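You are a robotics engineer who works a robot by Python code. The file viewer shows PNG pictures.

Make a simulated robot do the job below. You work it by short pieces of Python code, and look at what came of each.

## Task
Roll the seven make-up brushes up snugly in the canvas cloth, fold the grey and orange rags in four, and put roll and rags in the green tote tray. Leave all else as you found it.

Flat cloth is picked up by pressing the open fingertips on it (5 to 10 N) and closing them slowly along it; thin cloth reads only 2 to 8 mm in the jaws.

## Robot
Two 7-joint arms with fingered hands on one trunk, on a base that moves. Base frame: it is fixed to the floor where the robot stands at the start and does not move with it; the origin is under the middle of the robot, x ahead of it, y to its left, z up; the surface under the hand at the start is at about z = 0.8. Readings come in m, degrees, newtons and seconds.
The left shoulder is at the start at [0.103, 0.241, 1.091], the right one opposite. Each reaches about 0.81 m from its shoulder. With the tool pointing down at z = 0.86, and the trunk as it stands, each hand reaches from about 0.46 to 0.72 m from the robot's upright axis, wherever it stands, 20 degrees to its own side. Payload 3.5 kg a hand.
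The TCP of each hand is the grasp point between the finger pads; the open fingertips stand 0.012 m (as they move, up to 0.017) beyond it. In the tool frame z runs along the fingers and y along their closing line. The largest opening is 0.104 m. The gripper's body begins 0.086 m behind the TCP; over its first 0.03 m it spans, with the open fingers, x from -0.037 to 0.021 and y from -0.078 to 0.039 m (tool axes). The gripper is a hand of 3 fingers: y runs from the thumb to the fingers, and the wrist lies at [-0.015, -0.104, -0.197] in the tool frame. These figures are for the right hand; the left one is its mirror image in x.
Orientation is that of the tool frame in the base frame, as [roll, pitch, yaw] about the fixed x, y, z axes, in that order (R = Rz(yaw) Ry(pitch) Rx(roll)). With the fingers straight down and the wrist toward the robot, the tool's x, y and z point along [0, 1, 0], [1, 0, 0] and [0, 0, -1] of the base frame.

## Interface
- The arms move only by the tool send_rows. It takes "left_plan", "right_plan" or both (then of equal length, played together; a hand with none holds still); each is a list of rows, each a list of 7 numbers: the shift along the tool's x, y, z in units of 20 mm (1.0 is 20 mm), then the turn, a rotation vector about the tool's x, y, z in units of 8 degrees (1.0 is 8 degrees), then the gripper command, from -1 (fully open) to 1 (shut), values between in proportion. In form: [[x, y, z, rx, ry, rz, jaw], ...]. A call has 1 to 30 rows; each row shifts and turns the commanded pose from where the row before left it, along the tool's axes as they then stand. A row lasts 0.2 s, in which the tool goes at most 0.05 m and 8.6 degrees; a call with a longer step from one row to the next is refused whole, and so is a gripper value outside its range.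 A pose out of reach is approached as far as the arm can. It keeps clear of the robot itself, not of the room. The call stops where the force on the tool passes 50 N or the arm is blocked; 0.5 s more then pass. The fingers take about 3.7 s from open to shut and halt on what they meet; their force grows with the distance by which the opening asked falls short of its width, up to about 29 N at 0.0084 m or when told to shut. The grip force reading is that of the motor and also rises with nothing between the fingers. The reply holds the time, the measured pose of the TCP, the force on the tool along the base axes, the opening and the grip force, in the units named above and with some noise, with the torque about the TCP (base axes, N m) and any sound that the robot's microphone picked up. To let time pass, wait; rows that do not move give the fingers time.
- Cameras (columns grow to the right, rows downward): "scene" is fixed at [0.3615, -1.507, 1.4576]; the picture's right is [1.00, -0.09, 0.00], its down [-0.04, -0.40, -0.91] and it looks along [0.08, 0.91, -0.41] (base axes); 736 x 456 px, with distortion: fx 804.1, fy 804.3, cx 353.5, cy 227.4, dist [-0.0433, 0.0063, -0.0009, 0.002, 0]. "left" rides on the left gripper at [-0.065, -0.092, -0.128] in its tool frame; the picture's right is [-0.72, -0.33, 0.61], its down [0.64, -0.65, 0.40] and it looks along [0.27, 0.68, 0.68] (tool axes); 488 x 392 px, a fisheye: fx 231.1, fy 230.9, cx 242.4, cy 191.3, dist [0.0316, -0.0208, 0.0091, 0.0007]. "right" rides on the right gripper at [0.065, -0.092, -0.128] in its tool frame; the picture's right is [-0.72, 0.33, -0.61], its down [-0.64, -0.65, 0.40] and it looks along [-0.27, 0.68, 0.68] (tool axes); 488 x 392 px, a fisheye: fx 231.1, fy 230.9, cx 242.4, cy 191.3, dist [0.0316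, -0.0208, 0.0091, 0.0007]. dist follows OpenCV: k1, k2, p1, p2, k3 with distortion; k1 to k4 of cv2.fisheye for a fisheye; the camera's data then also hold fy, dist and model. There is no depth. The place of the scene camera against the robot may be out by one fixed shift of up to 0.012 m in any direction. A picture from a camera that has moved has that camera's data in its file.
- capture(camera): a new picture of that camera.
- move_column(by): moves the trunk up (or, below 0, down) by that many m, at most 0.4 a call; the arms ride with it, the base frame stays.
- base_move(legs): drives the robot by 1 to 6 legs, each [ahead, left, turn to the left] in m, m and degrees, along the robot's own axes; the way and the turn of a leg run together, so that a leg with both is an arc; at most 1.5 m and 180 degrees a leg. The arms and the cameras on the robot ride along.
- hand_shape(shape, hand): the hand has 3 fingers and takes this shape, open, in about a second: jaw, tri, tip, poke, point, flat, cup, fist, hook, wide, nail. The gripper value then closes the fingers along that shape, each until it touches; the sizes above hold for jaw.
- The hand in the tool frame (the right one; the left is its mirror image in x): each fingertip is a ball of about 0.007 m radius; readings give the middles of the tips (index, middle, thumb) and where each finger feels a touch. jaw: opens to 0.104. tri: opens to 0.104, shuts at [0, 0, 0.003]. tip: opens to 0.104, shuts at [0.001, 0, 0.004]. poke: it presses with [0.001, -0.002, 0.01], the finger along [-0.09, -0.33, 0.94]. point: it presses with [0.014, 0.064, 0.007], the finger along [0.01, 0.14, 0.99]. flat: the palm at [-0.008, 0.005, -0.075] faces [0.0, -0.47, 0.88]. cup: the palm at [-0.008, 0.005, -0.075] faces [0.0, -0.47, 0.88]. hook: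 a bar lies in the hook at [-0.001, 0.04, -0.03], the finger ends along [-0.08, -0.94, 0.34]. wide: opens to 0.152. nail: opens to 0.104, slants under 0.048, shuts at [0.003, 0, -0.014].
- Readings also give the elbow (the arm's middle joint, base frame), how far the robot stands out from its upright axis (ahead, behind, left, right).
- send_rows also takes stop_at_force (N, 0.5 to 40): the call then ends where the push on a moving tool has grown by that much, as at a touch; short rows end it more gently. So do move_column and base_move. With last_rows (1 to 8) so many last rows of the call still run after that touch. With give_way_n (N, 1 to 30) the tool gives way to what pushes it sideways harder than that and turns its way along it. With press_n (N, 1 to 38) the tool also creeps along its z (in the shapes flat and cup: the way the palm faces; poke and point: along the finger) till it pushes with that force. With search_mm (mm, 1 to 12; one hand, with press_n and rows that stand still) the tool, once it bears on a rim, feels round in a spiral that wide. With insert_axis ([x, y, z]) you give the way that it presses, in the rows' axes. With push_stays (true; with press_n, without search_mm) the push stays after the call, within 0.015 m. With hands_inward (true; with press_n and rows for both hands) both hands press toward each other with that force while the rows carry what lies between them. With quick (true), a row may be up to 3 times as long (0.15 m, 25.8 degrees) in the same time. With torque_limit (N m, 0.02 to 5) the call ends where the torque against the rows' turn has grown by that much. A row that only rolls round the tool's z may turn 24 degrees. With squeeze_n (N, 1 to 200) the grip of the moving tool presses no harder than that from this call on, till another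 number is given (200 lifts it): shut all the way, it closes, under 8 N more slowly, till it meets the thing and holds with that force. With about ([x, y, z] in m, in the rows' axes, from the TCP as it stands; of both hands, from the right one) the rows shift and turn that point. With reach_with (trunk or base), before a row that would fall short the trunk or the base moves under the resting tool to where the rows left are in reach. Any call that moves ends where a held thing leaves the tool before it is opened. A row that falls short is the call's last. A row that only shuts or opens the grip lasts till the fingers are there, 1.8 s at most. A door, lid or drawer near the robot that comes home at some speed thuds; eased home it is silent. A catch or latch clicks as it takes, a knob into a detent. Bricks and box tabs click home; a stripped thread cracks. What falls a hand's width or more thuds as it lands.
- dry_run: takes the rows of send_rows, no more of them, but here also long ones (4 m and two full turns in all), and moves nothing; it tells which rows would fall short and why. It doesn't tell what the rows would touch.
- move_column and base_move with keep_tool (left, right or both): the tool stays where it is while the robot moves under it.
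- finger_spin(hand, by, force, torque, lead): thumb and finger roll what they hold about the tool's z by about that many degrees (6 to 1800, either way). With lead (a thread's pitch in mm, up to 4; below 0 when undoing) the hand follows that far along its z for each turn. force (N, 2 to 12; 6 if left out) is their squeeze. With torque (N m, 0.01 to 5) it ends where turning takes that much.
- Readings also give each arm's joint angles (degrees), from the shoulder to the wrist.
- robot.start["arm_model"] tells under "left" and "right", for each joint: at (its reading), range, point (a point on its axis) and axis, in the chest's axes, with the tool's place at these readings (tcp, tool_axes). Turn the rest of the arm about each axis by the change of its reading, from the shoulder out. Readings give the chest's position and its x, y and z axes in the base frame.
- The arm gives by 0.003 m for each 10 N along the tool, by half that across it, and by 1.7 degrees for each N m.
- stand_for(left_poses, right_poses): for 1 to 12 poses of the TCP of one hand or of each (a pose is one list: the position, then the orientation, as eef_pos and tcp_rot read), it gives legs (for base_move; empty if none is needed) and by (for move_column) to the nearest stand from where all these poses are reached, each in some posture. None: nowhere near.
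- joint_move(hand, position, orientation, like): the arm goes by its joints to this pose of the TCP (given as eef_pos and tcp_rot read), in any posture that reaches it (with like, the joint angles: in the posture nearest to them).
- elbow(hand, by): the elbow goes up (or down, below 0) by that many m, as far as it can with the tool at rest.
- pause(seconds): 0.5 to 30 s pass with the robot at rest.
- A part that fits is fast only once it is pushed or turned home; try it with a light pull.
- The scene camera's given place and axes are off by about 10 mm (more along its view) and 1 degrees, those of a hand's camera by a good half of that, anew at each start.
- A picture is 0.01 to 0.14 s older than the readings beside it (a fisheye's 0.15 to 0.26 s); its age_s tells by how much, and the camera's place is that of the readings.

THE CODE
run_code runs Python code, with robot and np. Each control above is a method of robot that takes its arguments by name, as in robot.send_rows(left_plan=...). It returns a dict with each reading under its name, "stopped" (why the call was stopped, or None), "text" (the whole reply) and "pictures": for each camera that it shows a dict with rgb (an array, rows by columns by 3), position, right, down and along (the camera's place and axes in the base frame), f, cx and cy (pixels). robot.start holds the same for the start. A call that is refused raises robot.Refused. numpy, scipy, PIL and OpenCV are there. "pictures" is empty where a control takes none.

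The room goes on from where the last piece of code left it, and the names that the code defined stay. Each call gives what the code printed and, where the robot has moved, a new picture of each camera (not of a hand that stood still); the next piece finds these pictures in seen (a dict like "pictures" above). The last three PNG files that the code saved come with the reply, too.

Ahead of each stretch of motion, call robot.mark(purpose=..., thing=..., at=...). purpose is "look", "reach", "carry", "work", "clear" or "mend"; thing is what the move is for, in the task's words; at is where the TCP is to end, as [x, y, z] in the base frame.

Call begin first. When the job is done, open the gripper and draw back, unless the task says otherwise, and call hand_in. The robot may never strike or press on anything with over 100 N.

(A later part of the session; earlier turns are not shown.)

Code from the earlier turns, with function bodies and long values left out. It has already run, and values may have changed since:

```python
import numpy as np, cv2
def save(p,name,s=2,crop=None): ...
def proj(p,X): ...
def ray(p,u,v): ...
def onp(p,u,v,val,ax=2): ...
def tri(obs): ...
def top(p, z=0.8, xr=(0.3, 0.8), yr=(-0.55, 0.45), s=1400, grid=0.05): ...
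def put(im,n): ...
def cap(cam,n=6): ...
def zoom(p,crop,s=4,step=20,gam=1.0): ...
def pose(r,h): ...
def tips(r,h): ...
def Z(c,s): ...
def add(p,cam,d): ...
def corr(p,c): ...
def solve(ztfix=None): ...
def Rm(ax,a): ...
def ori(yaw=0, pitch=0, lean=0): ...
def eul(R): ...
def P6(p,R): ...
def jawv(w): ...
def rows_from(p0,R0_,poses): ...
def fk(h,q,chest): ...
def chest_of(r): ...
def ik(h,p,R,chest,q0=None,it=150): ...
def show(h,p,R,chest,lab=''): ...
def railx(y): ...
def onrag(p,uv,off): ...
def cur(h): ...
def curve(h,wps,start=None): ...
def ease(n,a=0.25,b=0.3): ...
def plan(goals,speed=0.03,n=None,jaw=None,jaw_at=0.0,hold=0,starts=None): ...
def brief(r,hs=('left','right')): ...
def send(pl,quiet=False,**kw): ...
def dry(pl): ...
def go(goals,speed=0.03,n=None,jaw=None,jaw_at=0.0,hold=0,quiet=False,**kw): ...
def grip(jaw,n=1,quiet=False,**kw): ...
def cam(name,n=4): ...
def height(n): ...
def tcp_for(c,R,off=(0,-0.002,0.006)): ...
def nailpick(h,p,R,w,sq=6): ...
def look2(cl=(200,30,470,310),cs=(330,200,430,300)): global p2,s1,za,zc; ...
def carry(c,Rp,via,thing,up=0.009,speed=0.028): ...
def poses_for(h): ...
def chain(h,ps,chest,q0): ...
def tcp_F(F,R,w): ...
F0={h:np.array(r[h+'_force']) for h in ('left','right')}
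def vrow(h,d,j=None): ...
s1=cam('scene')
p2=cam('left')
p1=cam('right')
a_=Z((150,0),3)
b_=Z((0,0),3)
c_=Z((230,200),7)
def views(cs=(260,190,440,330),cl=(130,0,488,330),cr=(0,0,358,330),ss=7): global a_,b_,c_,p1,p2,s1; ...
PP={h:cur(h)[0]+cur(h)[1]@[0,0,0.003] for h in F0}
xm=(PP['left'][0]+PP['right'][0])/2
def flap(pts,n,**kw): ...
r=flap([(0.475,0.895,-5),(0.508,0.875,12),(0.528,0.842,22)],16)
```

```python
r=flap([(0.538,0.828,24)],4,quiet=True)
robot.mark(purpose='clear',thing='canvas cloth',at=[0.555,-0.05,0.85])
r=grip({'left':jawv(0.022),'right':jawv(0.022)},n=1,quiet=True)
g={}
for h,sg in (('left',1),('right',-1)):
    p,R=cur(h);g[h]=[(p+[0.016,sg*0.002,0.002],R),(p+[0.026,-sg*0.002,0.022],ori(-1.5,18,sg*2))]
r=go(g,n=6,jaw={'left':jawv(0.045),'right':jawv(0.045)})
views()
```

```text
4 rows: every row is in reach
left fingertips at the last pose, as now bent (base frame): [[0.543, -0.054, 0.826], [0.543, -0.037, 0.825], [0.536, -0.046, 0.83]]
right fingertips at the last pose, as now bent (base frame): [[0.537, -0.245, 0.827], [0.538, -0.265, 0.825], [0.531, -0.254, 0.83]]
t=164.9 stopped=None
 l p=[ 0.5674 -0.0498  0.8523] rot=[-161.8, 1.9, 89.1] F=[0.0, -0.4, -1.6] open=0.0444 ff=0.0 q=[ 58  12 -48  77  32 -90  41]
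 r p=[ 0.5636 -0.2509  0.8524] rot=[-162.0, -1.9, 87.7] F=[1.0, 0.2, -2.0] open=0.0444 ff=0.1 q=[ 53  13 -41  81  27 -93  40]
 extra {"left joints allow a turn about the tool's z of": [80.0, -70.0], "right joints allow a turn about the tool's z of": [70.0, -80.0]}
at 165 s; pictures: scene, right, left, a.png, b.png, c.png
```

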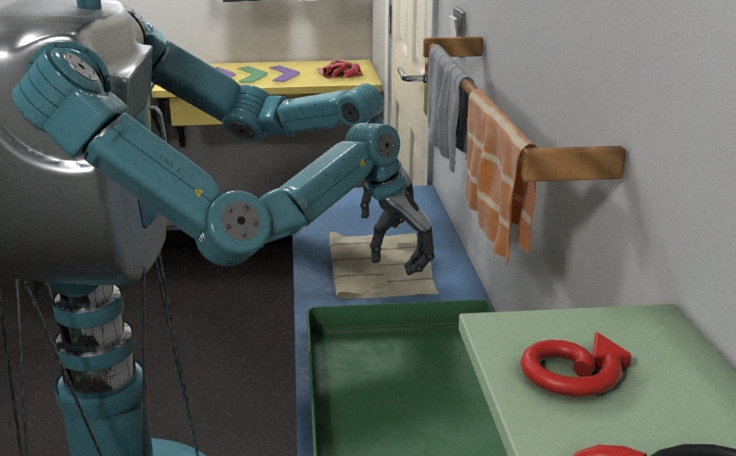

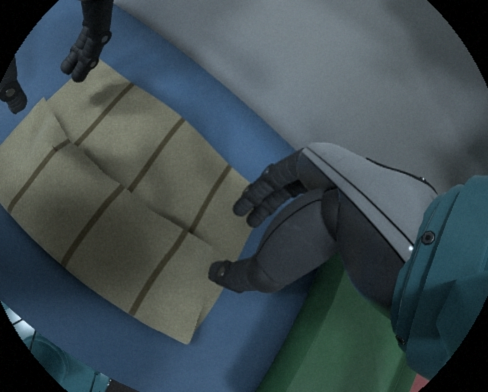

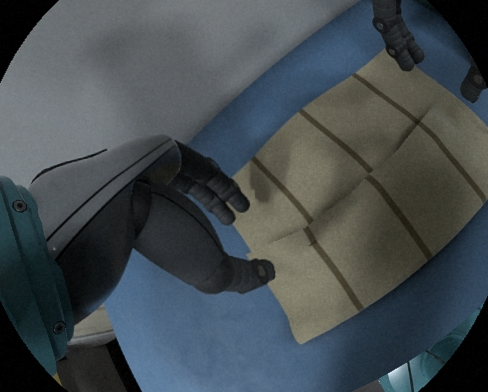

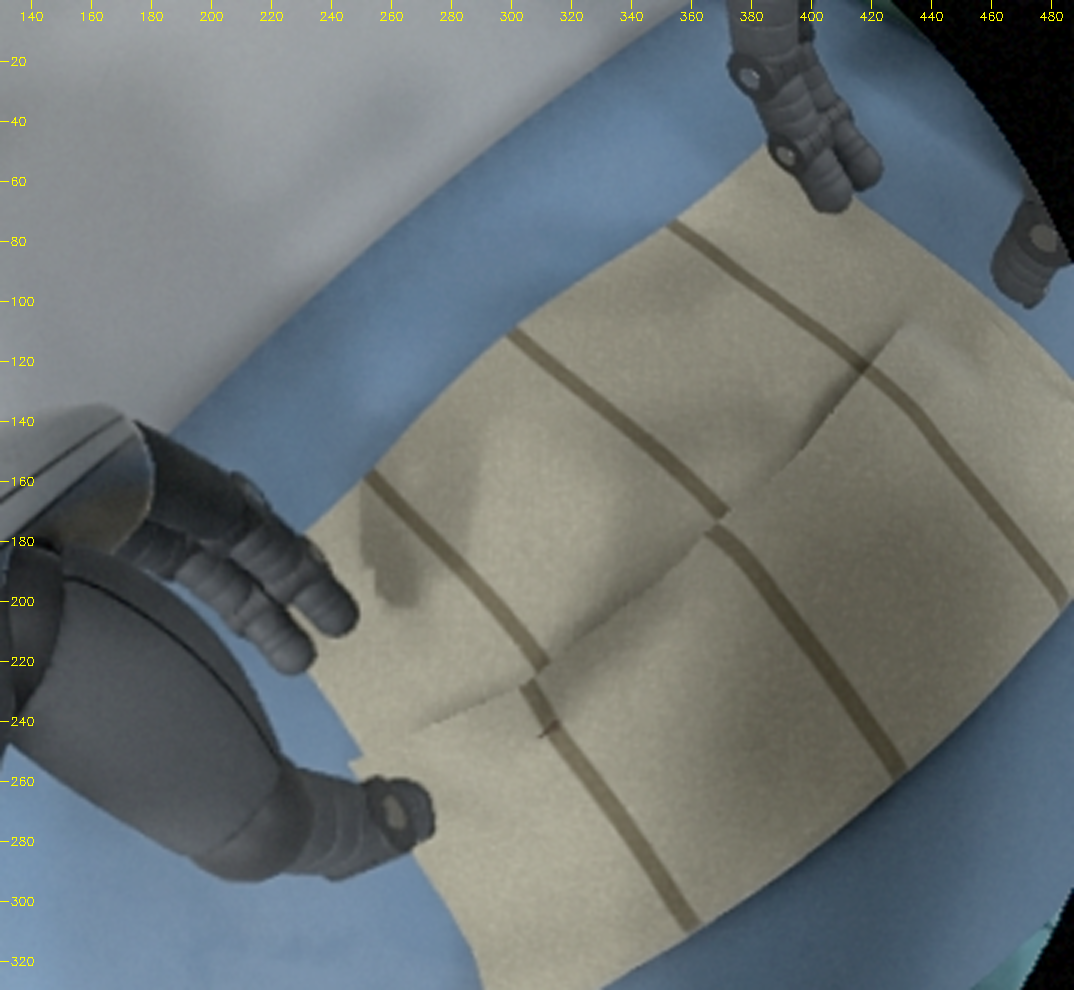

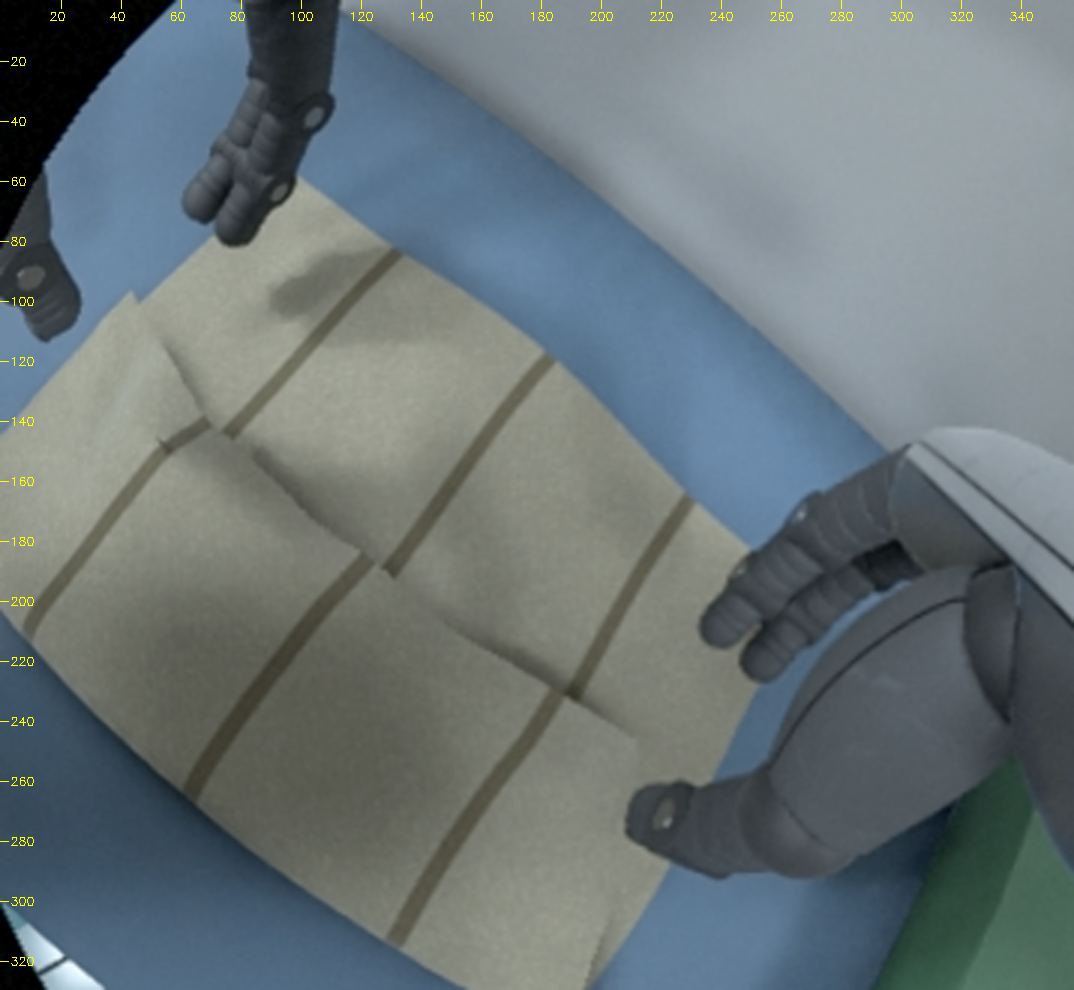

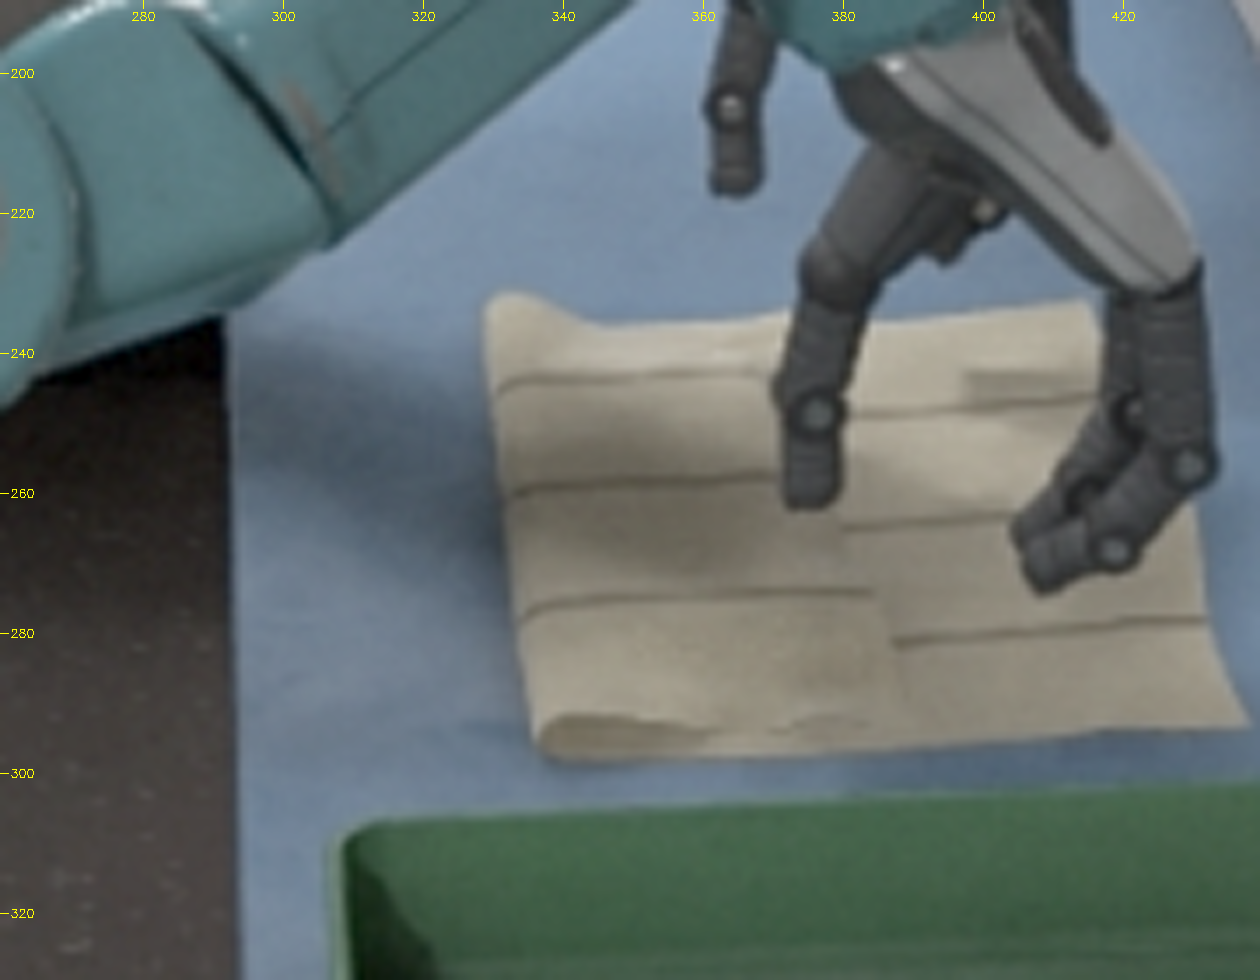

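```python
print('e1',tri([(p2,*a_(527,682)),(p1,*b_(207,422))]))
print('e2',tri([(p2,*a_(711,531)),(p1,*b_(367,557))]))
print('e3',tri([(p2,*a_(866,368)),(p1,*b_(563,692)),(s1,*c_(873,593))]))
print('r1',tri([(p2,*a_(693,928)),(p1,*b_(29,632))]))
print('r2',tri([(p2,*a_(901,772)),(p1,*b_(191,795))]))
print('r3',tri([(p2,*a_(1067,601)),(p1,*b_(395,944))]))
print('poke',tri([(p2,*a_(548,732)),(p1,*b_(165,445))]))
print('far',[onp(p2,*a_(*q),0.801) for q in ((372,475),(513,334),(672,223))])
put(top(p2,z=0.815,xr=(0.42,0.70),yr=(-0.32,0.02),s=3300,grid=0.01),'a.png')
put(top(p1,z=0.815,xr=(0.42,0.70),yr=(-0.32,0.02),s=3300,grid=0.01),'b.png')
```

```text
e1 (array([ 0.554 , -0.0827,  0.8049]), [array([0.2, 0.4]), array([ 0.3, -0.3])])
e2 (array([ 0.5535, -0.1514,  0.8037]), [array([-0., -0.]), array([-0.1, -0. ])])
e3 (array([ 0.5544, -0.2218,  0.8114]), [array([ 1.2, -0.4]), array([-1.2, -0.7]), array([0.4, 0.1])])
r1 (array([ 0.4698, -0.0805,  0.8087]), [array([0. , 0.1]), array([ 0.1, -0.1])])
r2 (array([ 0.4669, -0.1497,  0.8085]), [array([0.4, 0.6]), array([ 0.4, -0.6])])
r3 (array([ 0.4647, -0.2204,  0.8089]), [array([0.7, 0.7]), array([ 0.5, -0.9])])
poke (array([ 0.5387, -0.0797,  0.8103]), [array([-0.2, -0.1]), array([-0.1,  0.1])])
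far [array([ 0.6426, -0.0837,  0.801 ]), array([ 0.6473, -0.1522,  0.801 ]), array([ 0.6394, -0.2231,  0.801 ])]
at 165 s; pictures: a.png, b.png
```

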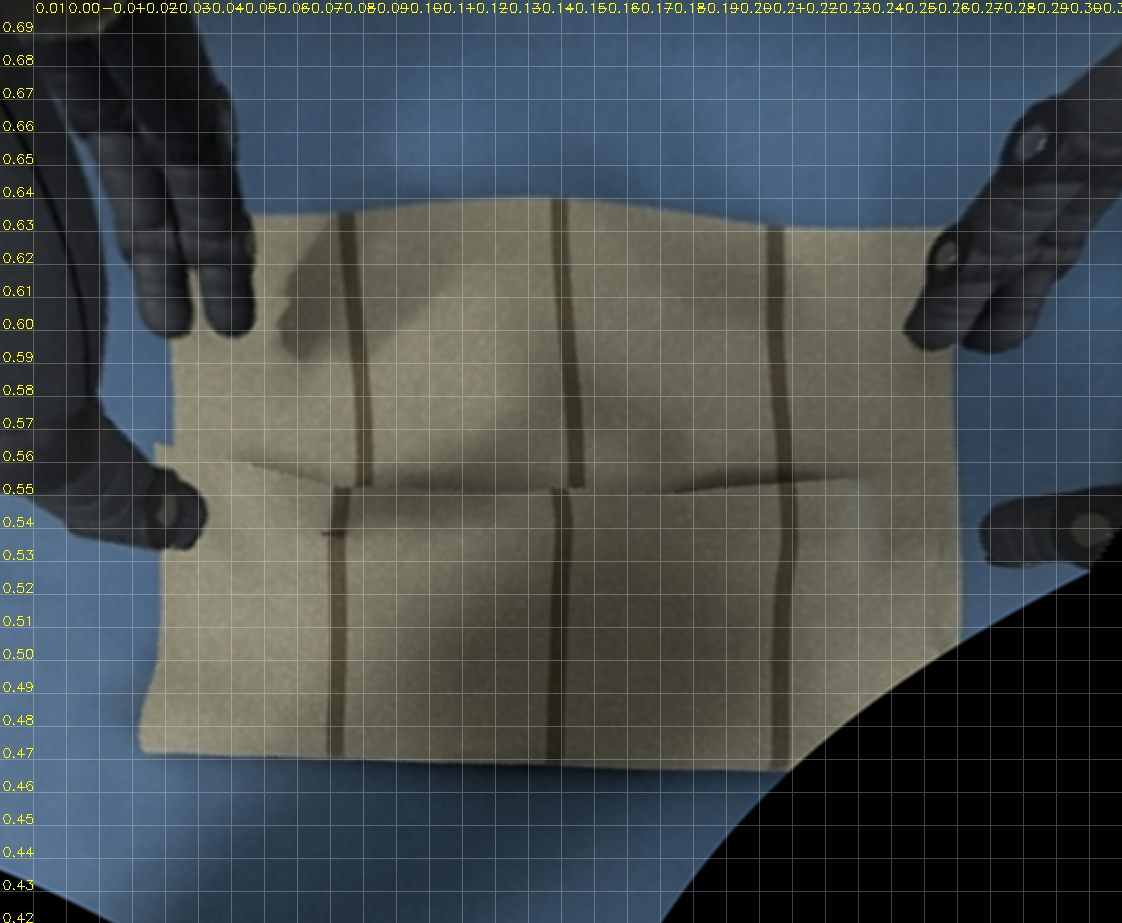

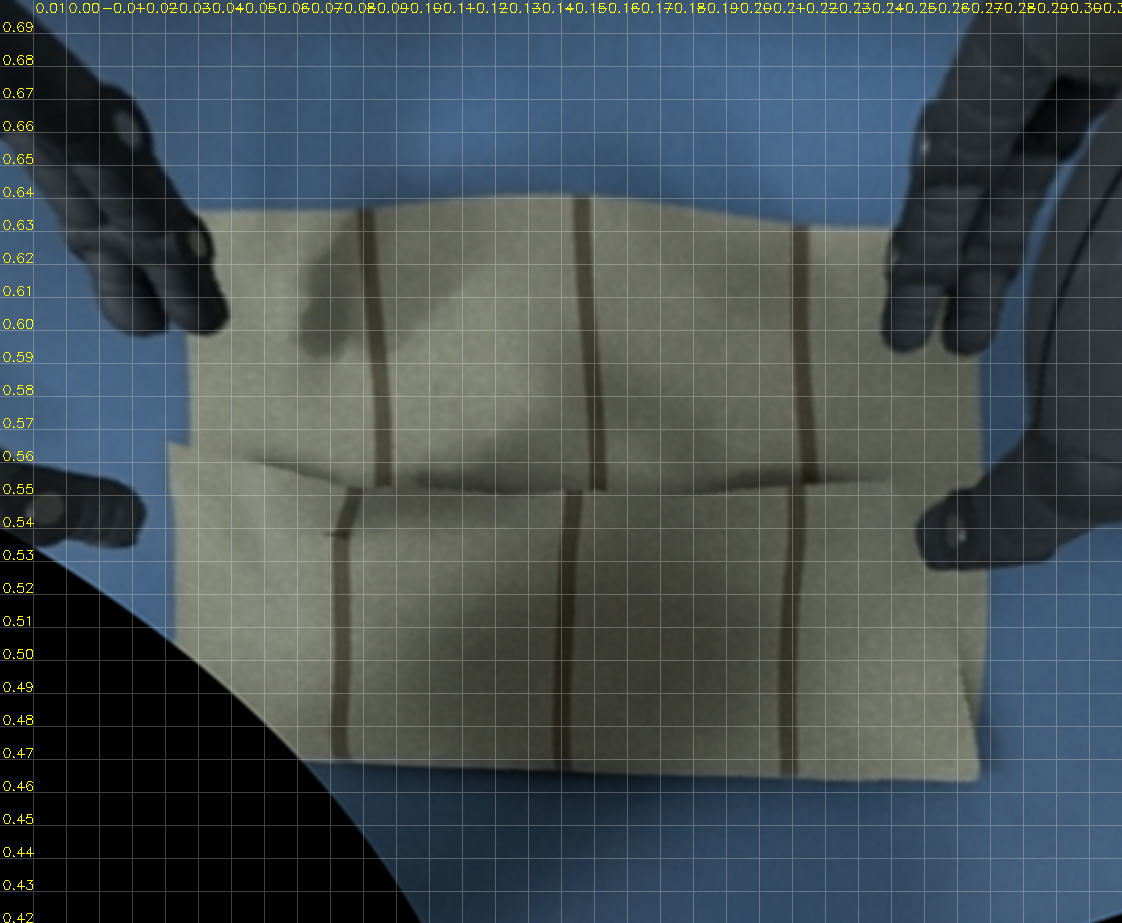

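```python
SG={'left':1,'right':-1}
def tcp_T(T,R,w): return np.array(T)-R@np.array([0,-(w/2+0.007),0.0026])
def midtip(h,p,R,w): return p+R@np.array([0.011*SG[h],w/2+0.007,0.0038])
YH={'left':-0.103,'right':-0.209}
def xat(x,h): return x+0.035*(YH[h]+0.15)
robot.mark(purpose='work',thing='canvas cloth',at=[0.507,-0.103,0.812])
g={}
for h in SG:
    R=ori(-2,-2.3,15*SG[h]);w=0.089
    pT=tcp_T([xat(0.456,h),YH[h],0.8115],R,w)
    g[h]=[(pT+[0.008,SG[h]*0.006,0.034],ori(-2,2,13*SG[h])),(pT+[0,0,0.012],R),(pT,R)];print(midtip(h,pT,R,w))
pl=plan(g,jaw={h:jawv(0.089) for h in SG},n=14)
if 'every row' in dry(pl): r=send(pl)
for h in SG: print(tips(r,h))
views()
```

```text
[ 0.561  -0.0963  0.8116]
[ 0.5566 -0.2229  0.8116]
14 rows: every row is in reach
left fingertips at the last pose, as now bent (base frame): [[0.539, -0.112, 0.816], [0.539, -0.096, 0.811], [0.48, -0.104, 0.812]]
right fingertips at the last pose, as now bent (base frame): [[0.535, -0.205, 0.815], [0.535, -0.222, 0.811], [0.475, -0.21, 0.812]]
t=168.1 stopped=None
 l p=[ 0.5095 -0.1043  0.8165] rot=[177.4, 14.9, 87.1] F=[0.4, 1.5, 0.5] open=0.0895 ff=0.1 q=[ 36  20 -51 104  11 -71  59]
 r p=[ 0.5048 -0.2109  0.8162] rot=[177.8, -14.8, 88.9] F=[1.4, 1.0, 1.0] open=0.0907 ff=0.0 q=[ 30  21 -44 108   9 -73  56]
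 extra {"left joints allow a turn about the tool's z of": [160.0, -80.0], "right joints allow a turn about the tool's z of": [70.0, -210.0]}
[[ 0.5619 -0.113   0.8167]
 [ 0.5616 -0.0958  0.8123]
 [ 0.4573 -0.1028  0.8114]]
[[ 0.5568 -0.2049  0.8161]
 [ 0.5567 -0.2214  0.8117]
 [ 0.4523 -0.2082  0.8114]]
at 168 s; pictures: scene, right, left, a.png, b.png, c.png
```

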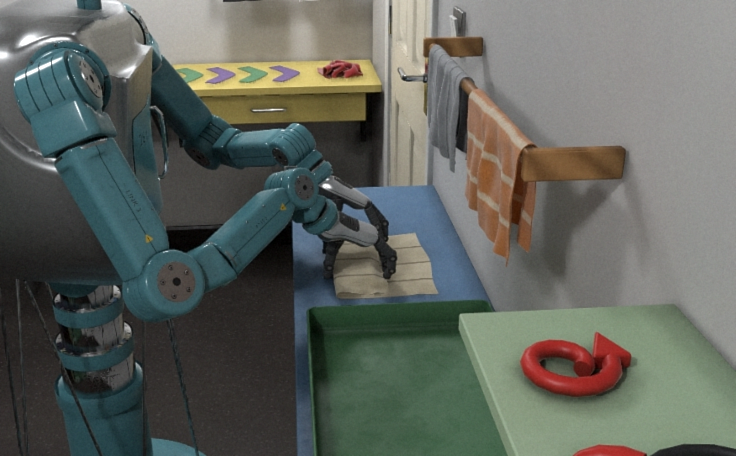

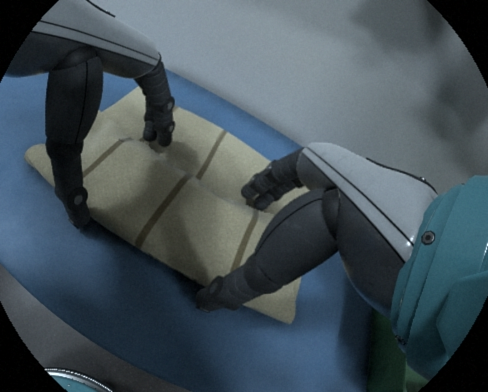

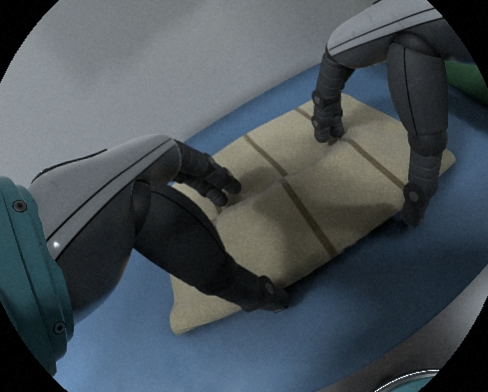

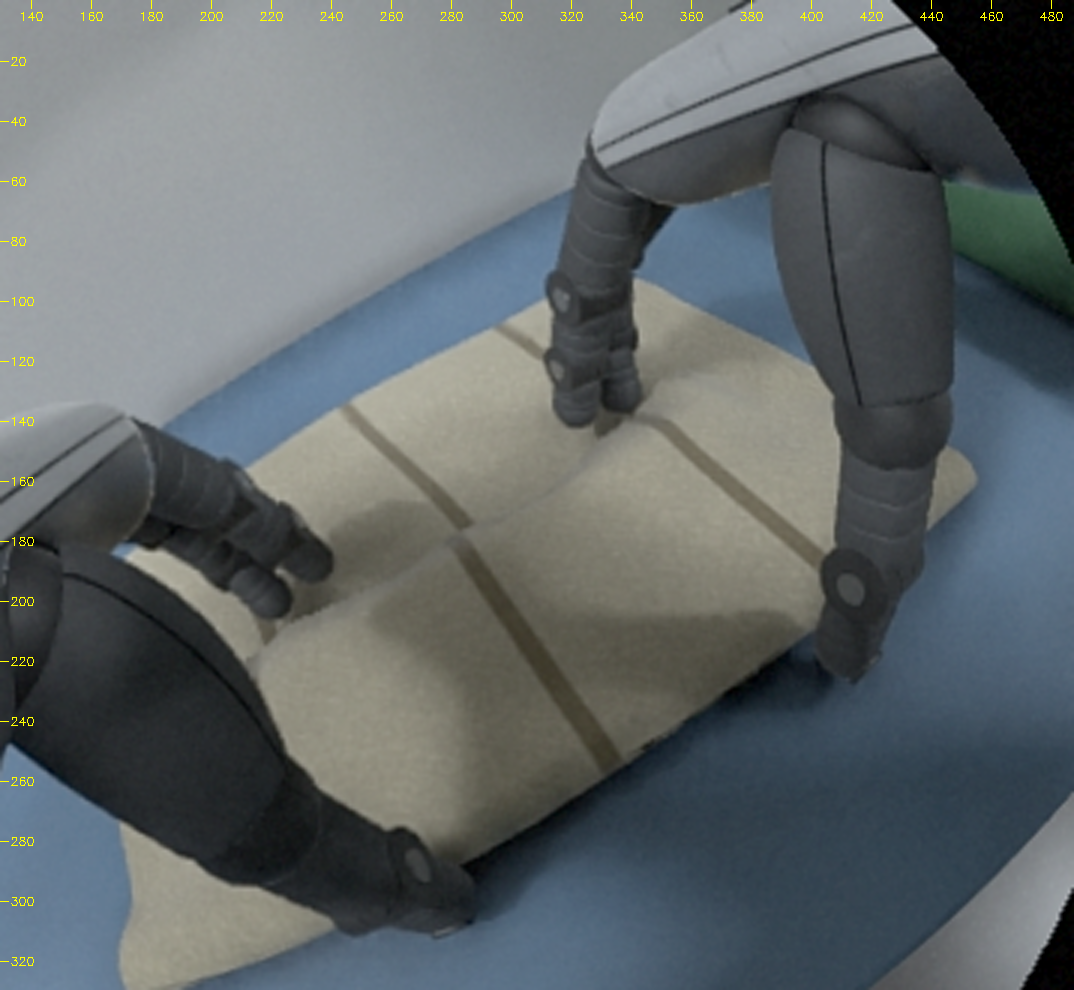

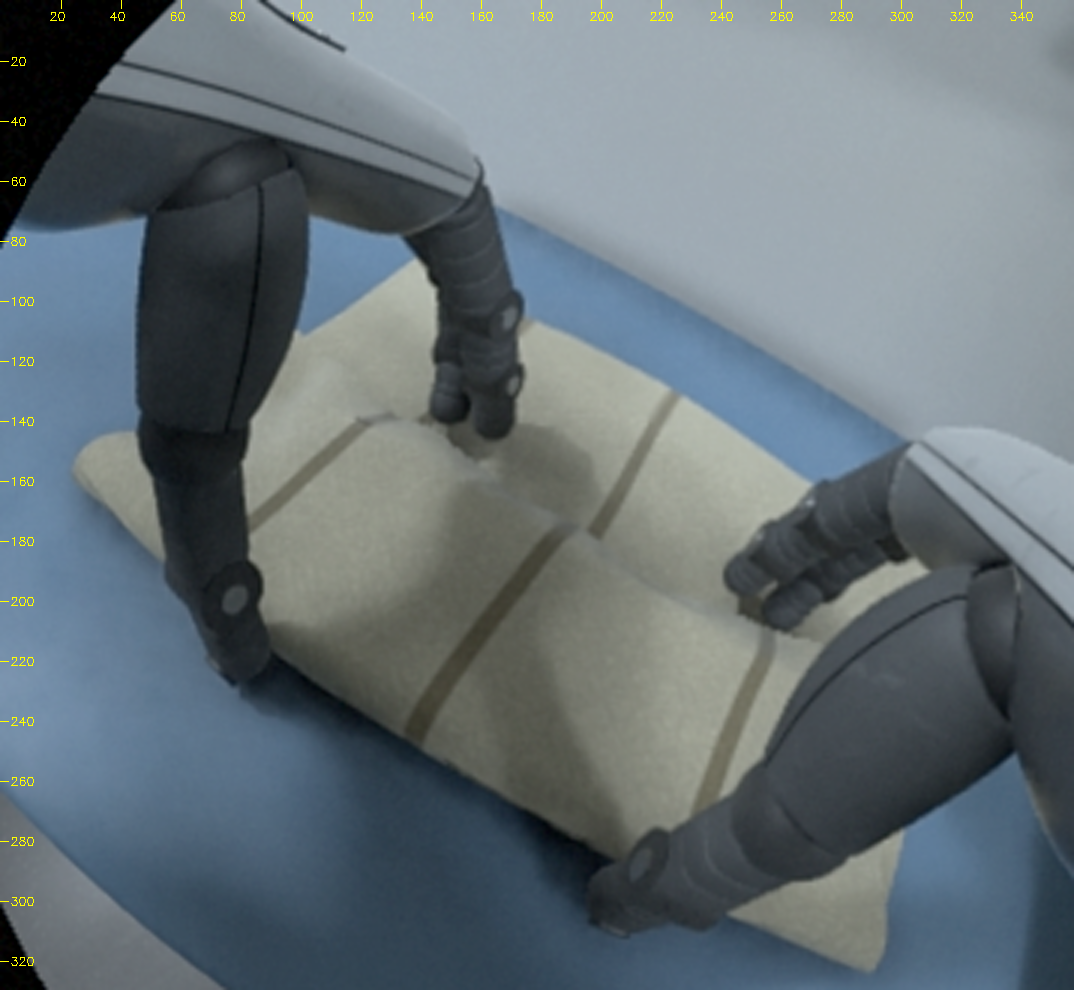

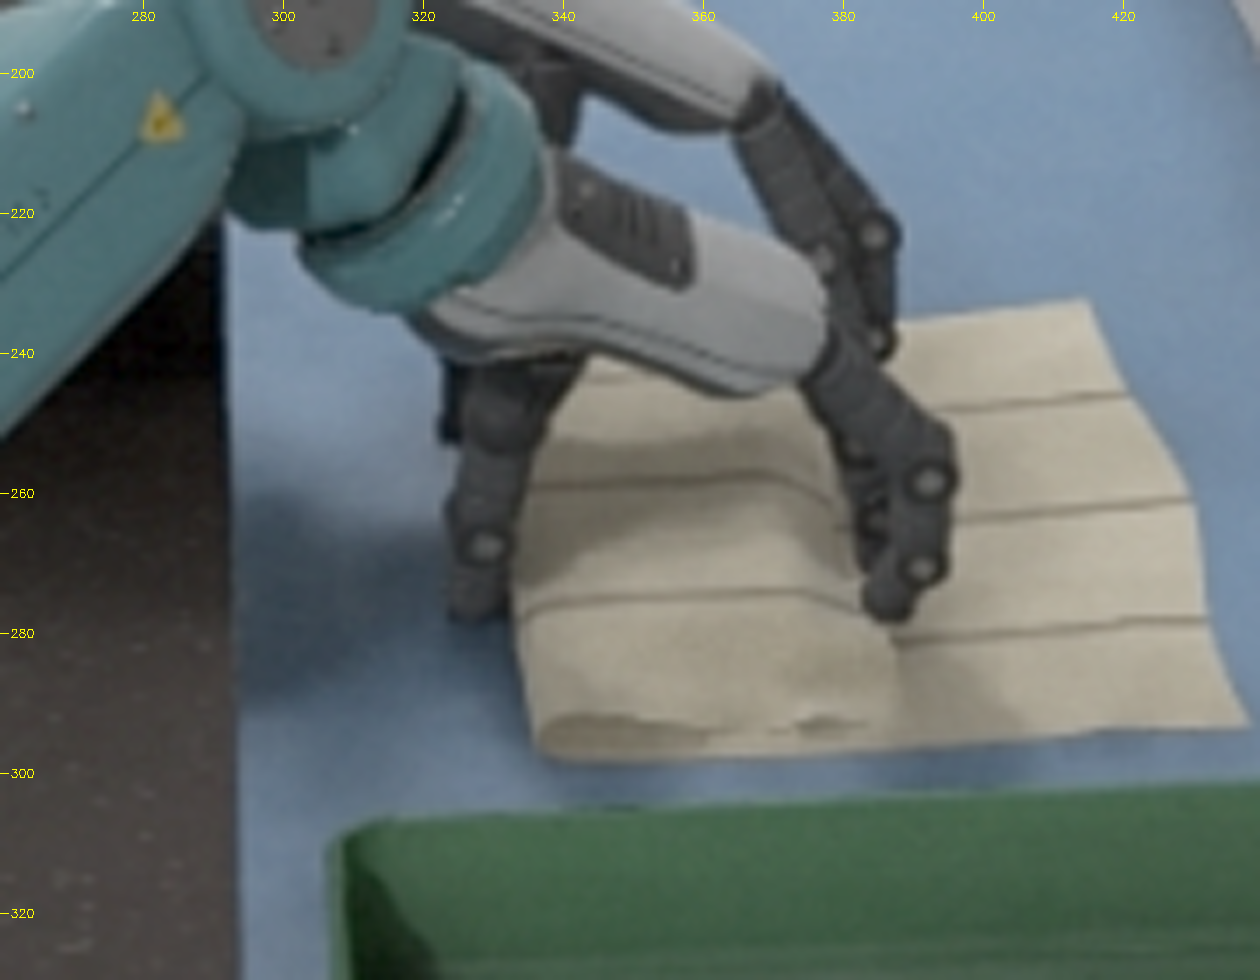

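```python
def gather(w0,w1,x0,x1,n,zT=0.8098,zM=0.8103,sq=7):
    pl={}
    for h in SG:
        ps=[]
        for i in range(1,n+1):
            u=i/n;w=w0+(w1-w0)*u;D=w+0.014
            pt=-np.degrees(np.arcsin((0.004+zM-zT)/D))
            R=ori(-2,pt,15*SG[h])
            ps.append((tcp_T([xat(x0+(x1-x0)*min(1,u*2),h),YH[h],zT],R,w),R,jawv(w)))
        pl[h+'_plan']=rows_from(*cur(h),ps)
    r=send(pl,squeeze_n=sq)
    for h in SG: print(tips(r,h),r.get(h+'_touch'))
    return r
r=gather(0.089,0.048,0.456,0.460,11)
views()
```

```text
t=170.8 stopped=None
 l p=[ 0.4933 -0.1034  0.8163] rot=[175.8, 15.1, 87.2] F=[1.3, 1.3, 3.0] open=0.0385 ff=1.2 q=[ 33  21 -52 108   7 -71  61]
 r p=[ 0.488  -0.2115  0.8145] rot=[175.7, -15.2, 88.9] F=[1.5, 0.7, 0.9] open=0.0474 ff=6.3 q=[ 26  22 -44 112   5 -72  58]
 extra {"left joints allow a turn about the tool's z of": [60.0, -80.0], "right joints allow a turn about the tool's z of": [70.0, -230.0]}
[[ 0.5189 -0.1111  0.8165]
 [ 0.5216 -0.0938  0.8116]
 [ 0.4672 -0.1042  0.8112]] None
[[ 0.5192 -0.2061  0.8153]
 [ 0.5165 -0.222   0.8108]
 [ 0.4578 -0.2098  0.8091]] None
at 172 s; pictures: scene, right, left, a.png, b.png, c.png
```

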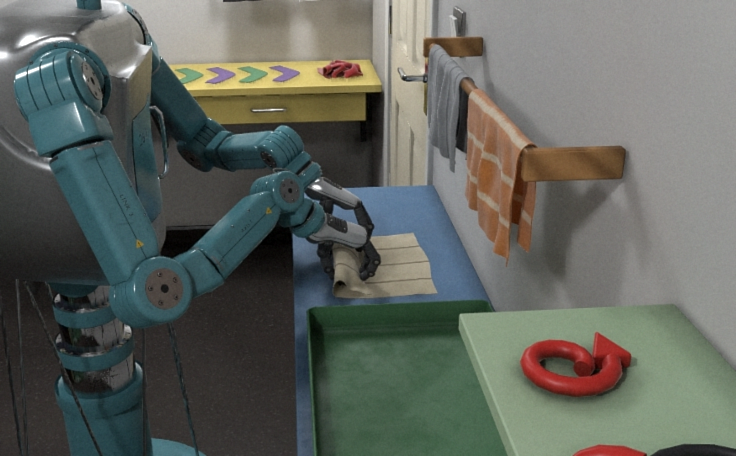

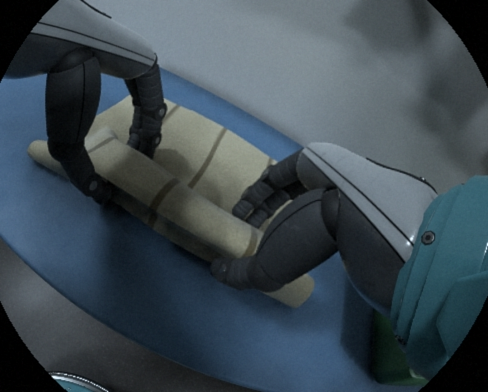

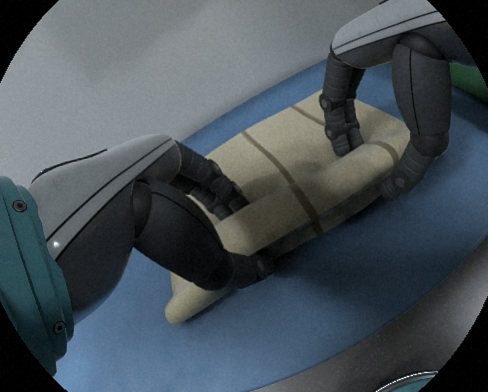

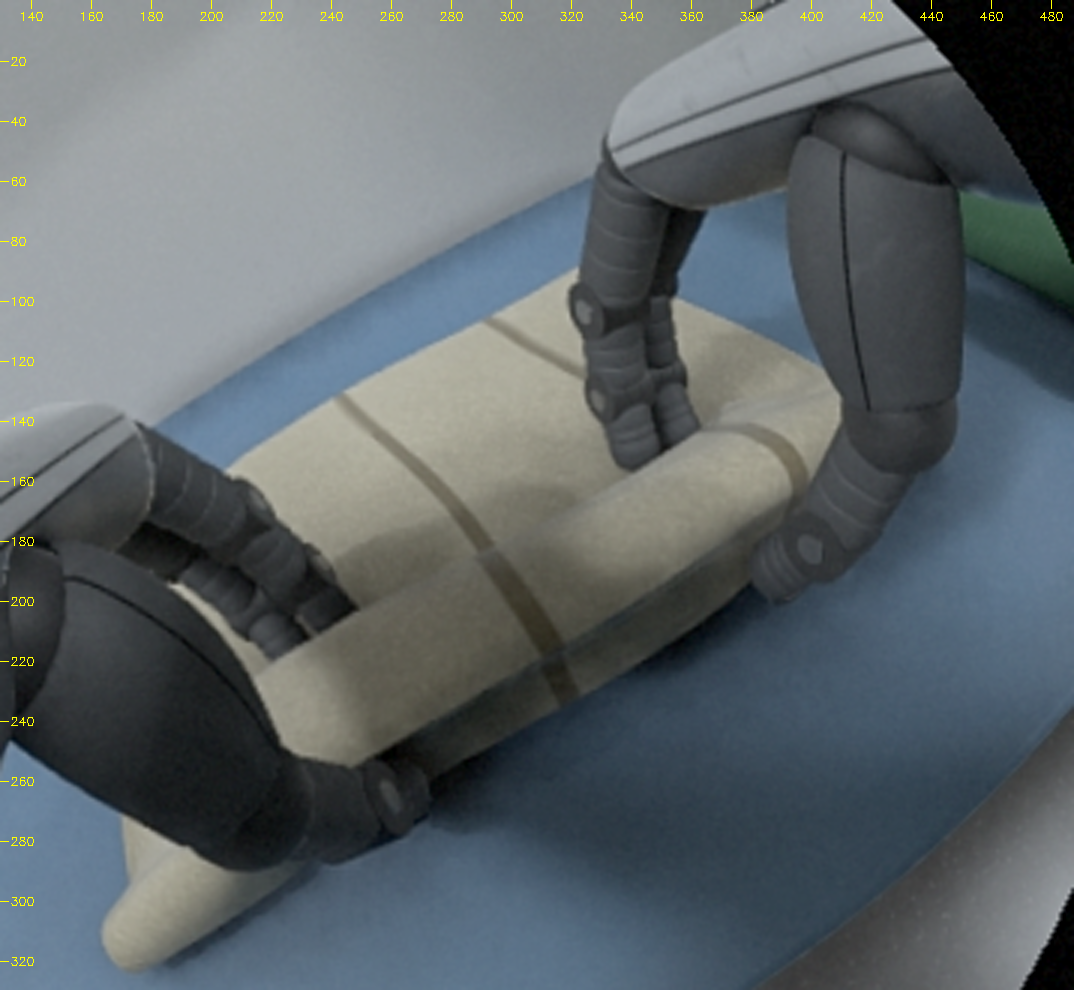

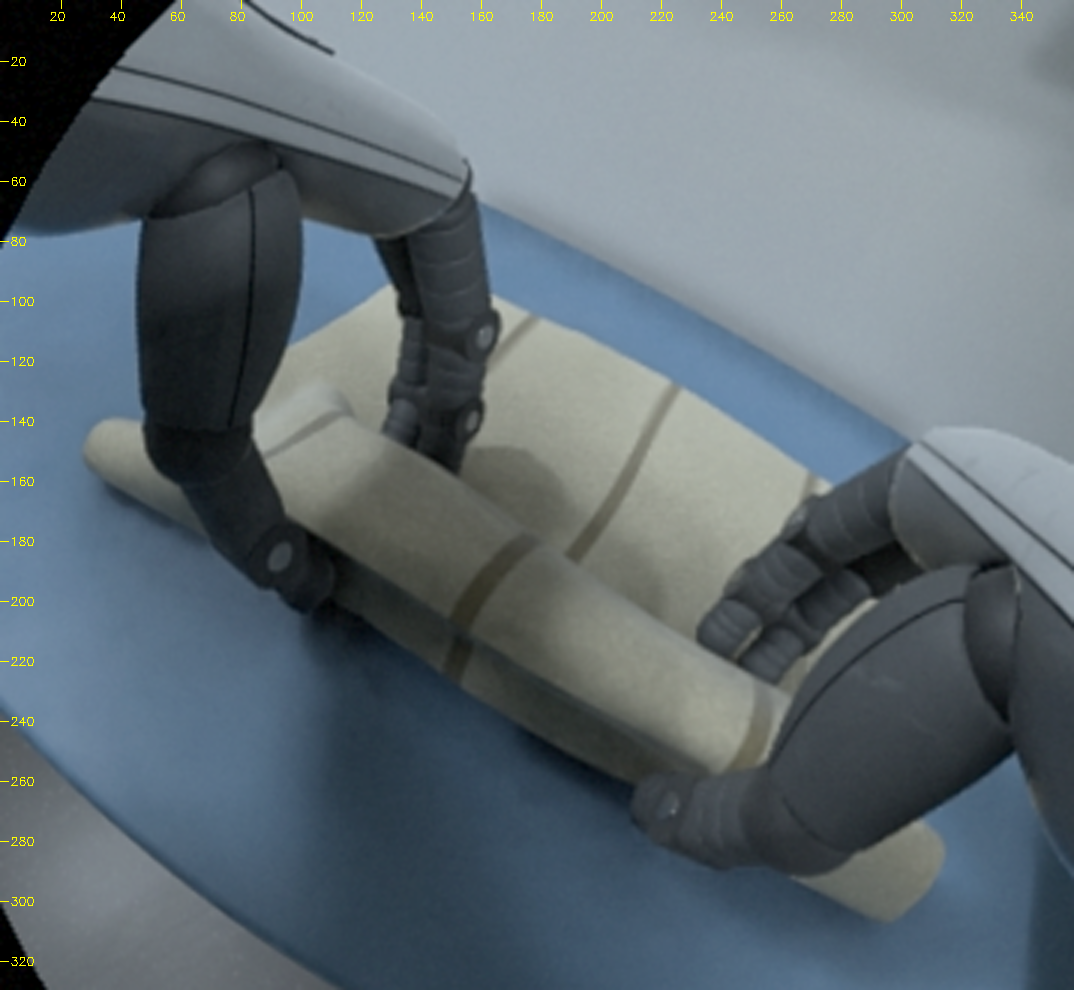

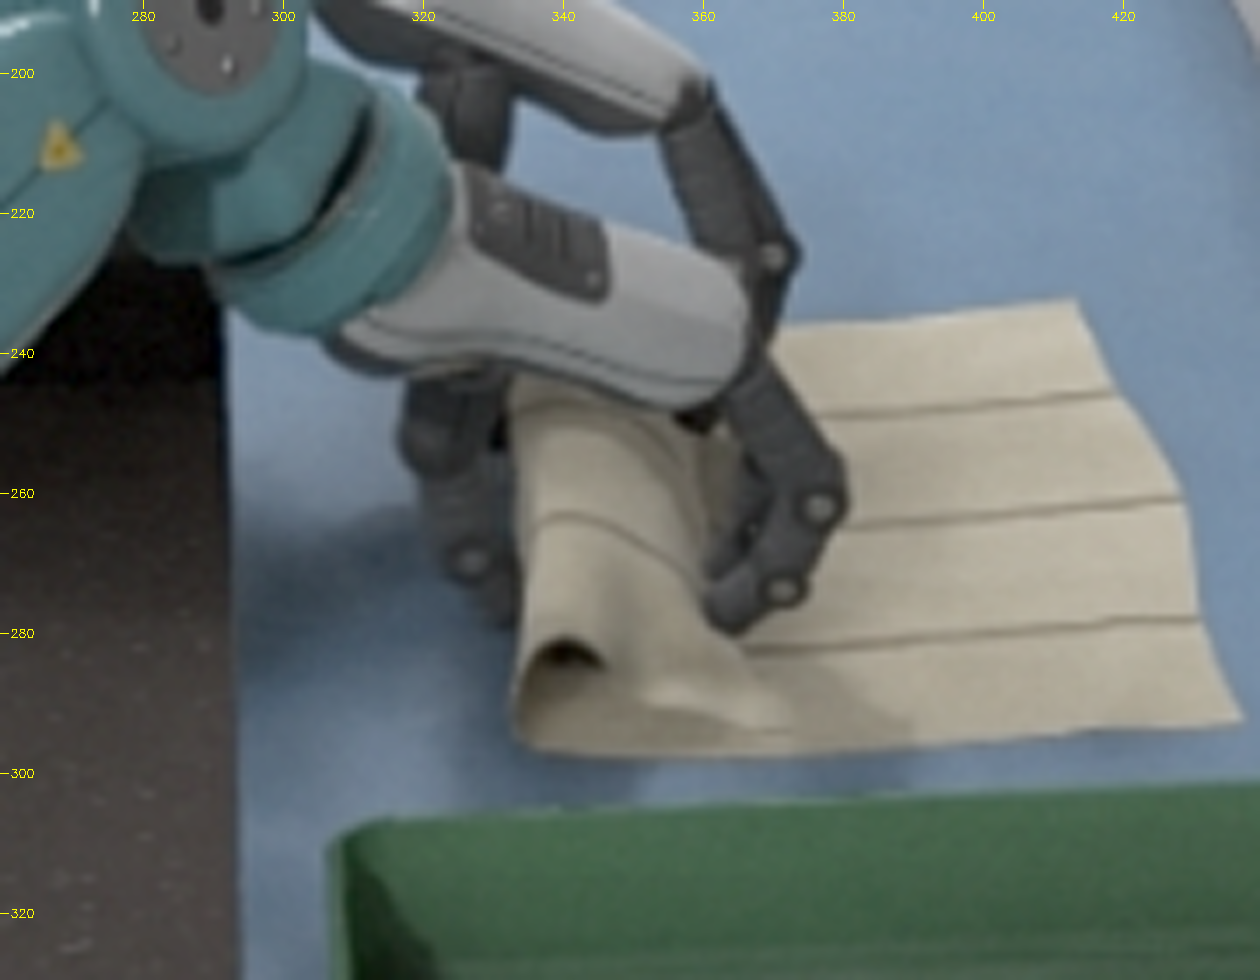

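```python
r=gather(0.045,0.031,0.460,0.460,6,sq=9)
views()
```

```text
t=176.2 stopped=None
 l p=[ 0.4829 -0.1024  0.8149] rot=[173.9, 15.2, 86.3] F=[0.9, 1.3, 5.6] open=0.0311 ff=5.0 q=[ 31  22 -52 111   5 -70  61]
 r p=[ 0.48   -0.2102  0.8156] rot=[174.1, -14.9, 89.7] F=[0.4, 0.0, 4.6] open=0.0307 ff=4.9 q=[ 24  23 -44 114   3 -72  58]
 extra {'left_touch': [None, [0.0106, 0.0169, 0.0044], None], 'right_touch': [None, [-0.011, 0.0161, 0.006], [0.0003, -0.0135, 0.0062]], "left joints allow a turn about the tool's z of": [60.0, -80.0], "right joints allow a turn about the tool's z of": [70.0, -230.0]}
[[ 0.5035 -0.1099  0.8162]
 [ 0.5067 -0.0948  0.8104]
 [ 0.4626 -0.1034  0.8117]] [None, [0.0106, 0.0169, 0.0044], None]
[[ 0.5    -0.2041  0.8162]
 [ 0.5025 -0.2204  0.8117]
 [ 0.4595 -0.2073  0.8123]] [None, [-0.011, 0.0161, 0.006], [0.0003, -0.0135, 0.0062]]
at 177 s; pictures: scene, right, left, a.png, b.png, c.png
```

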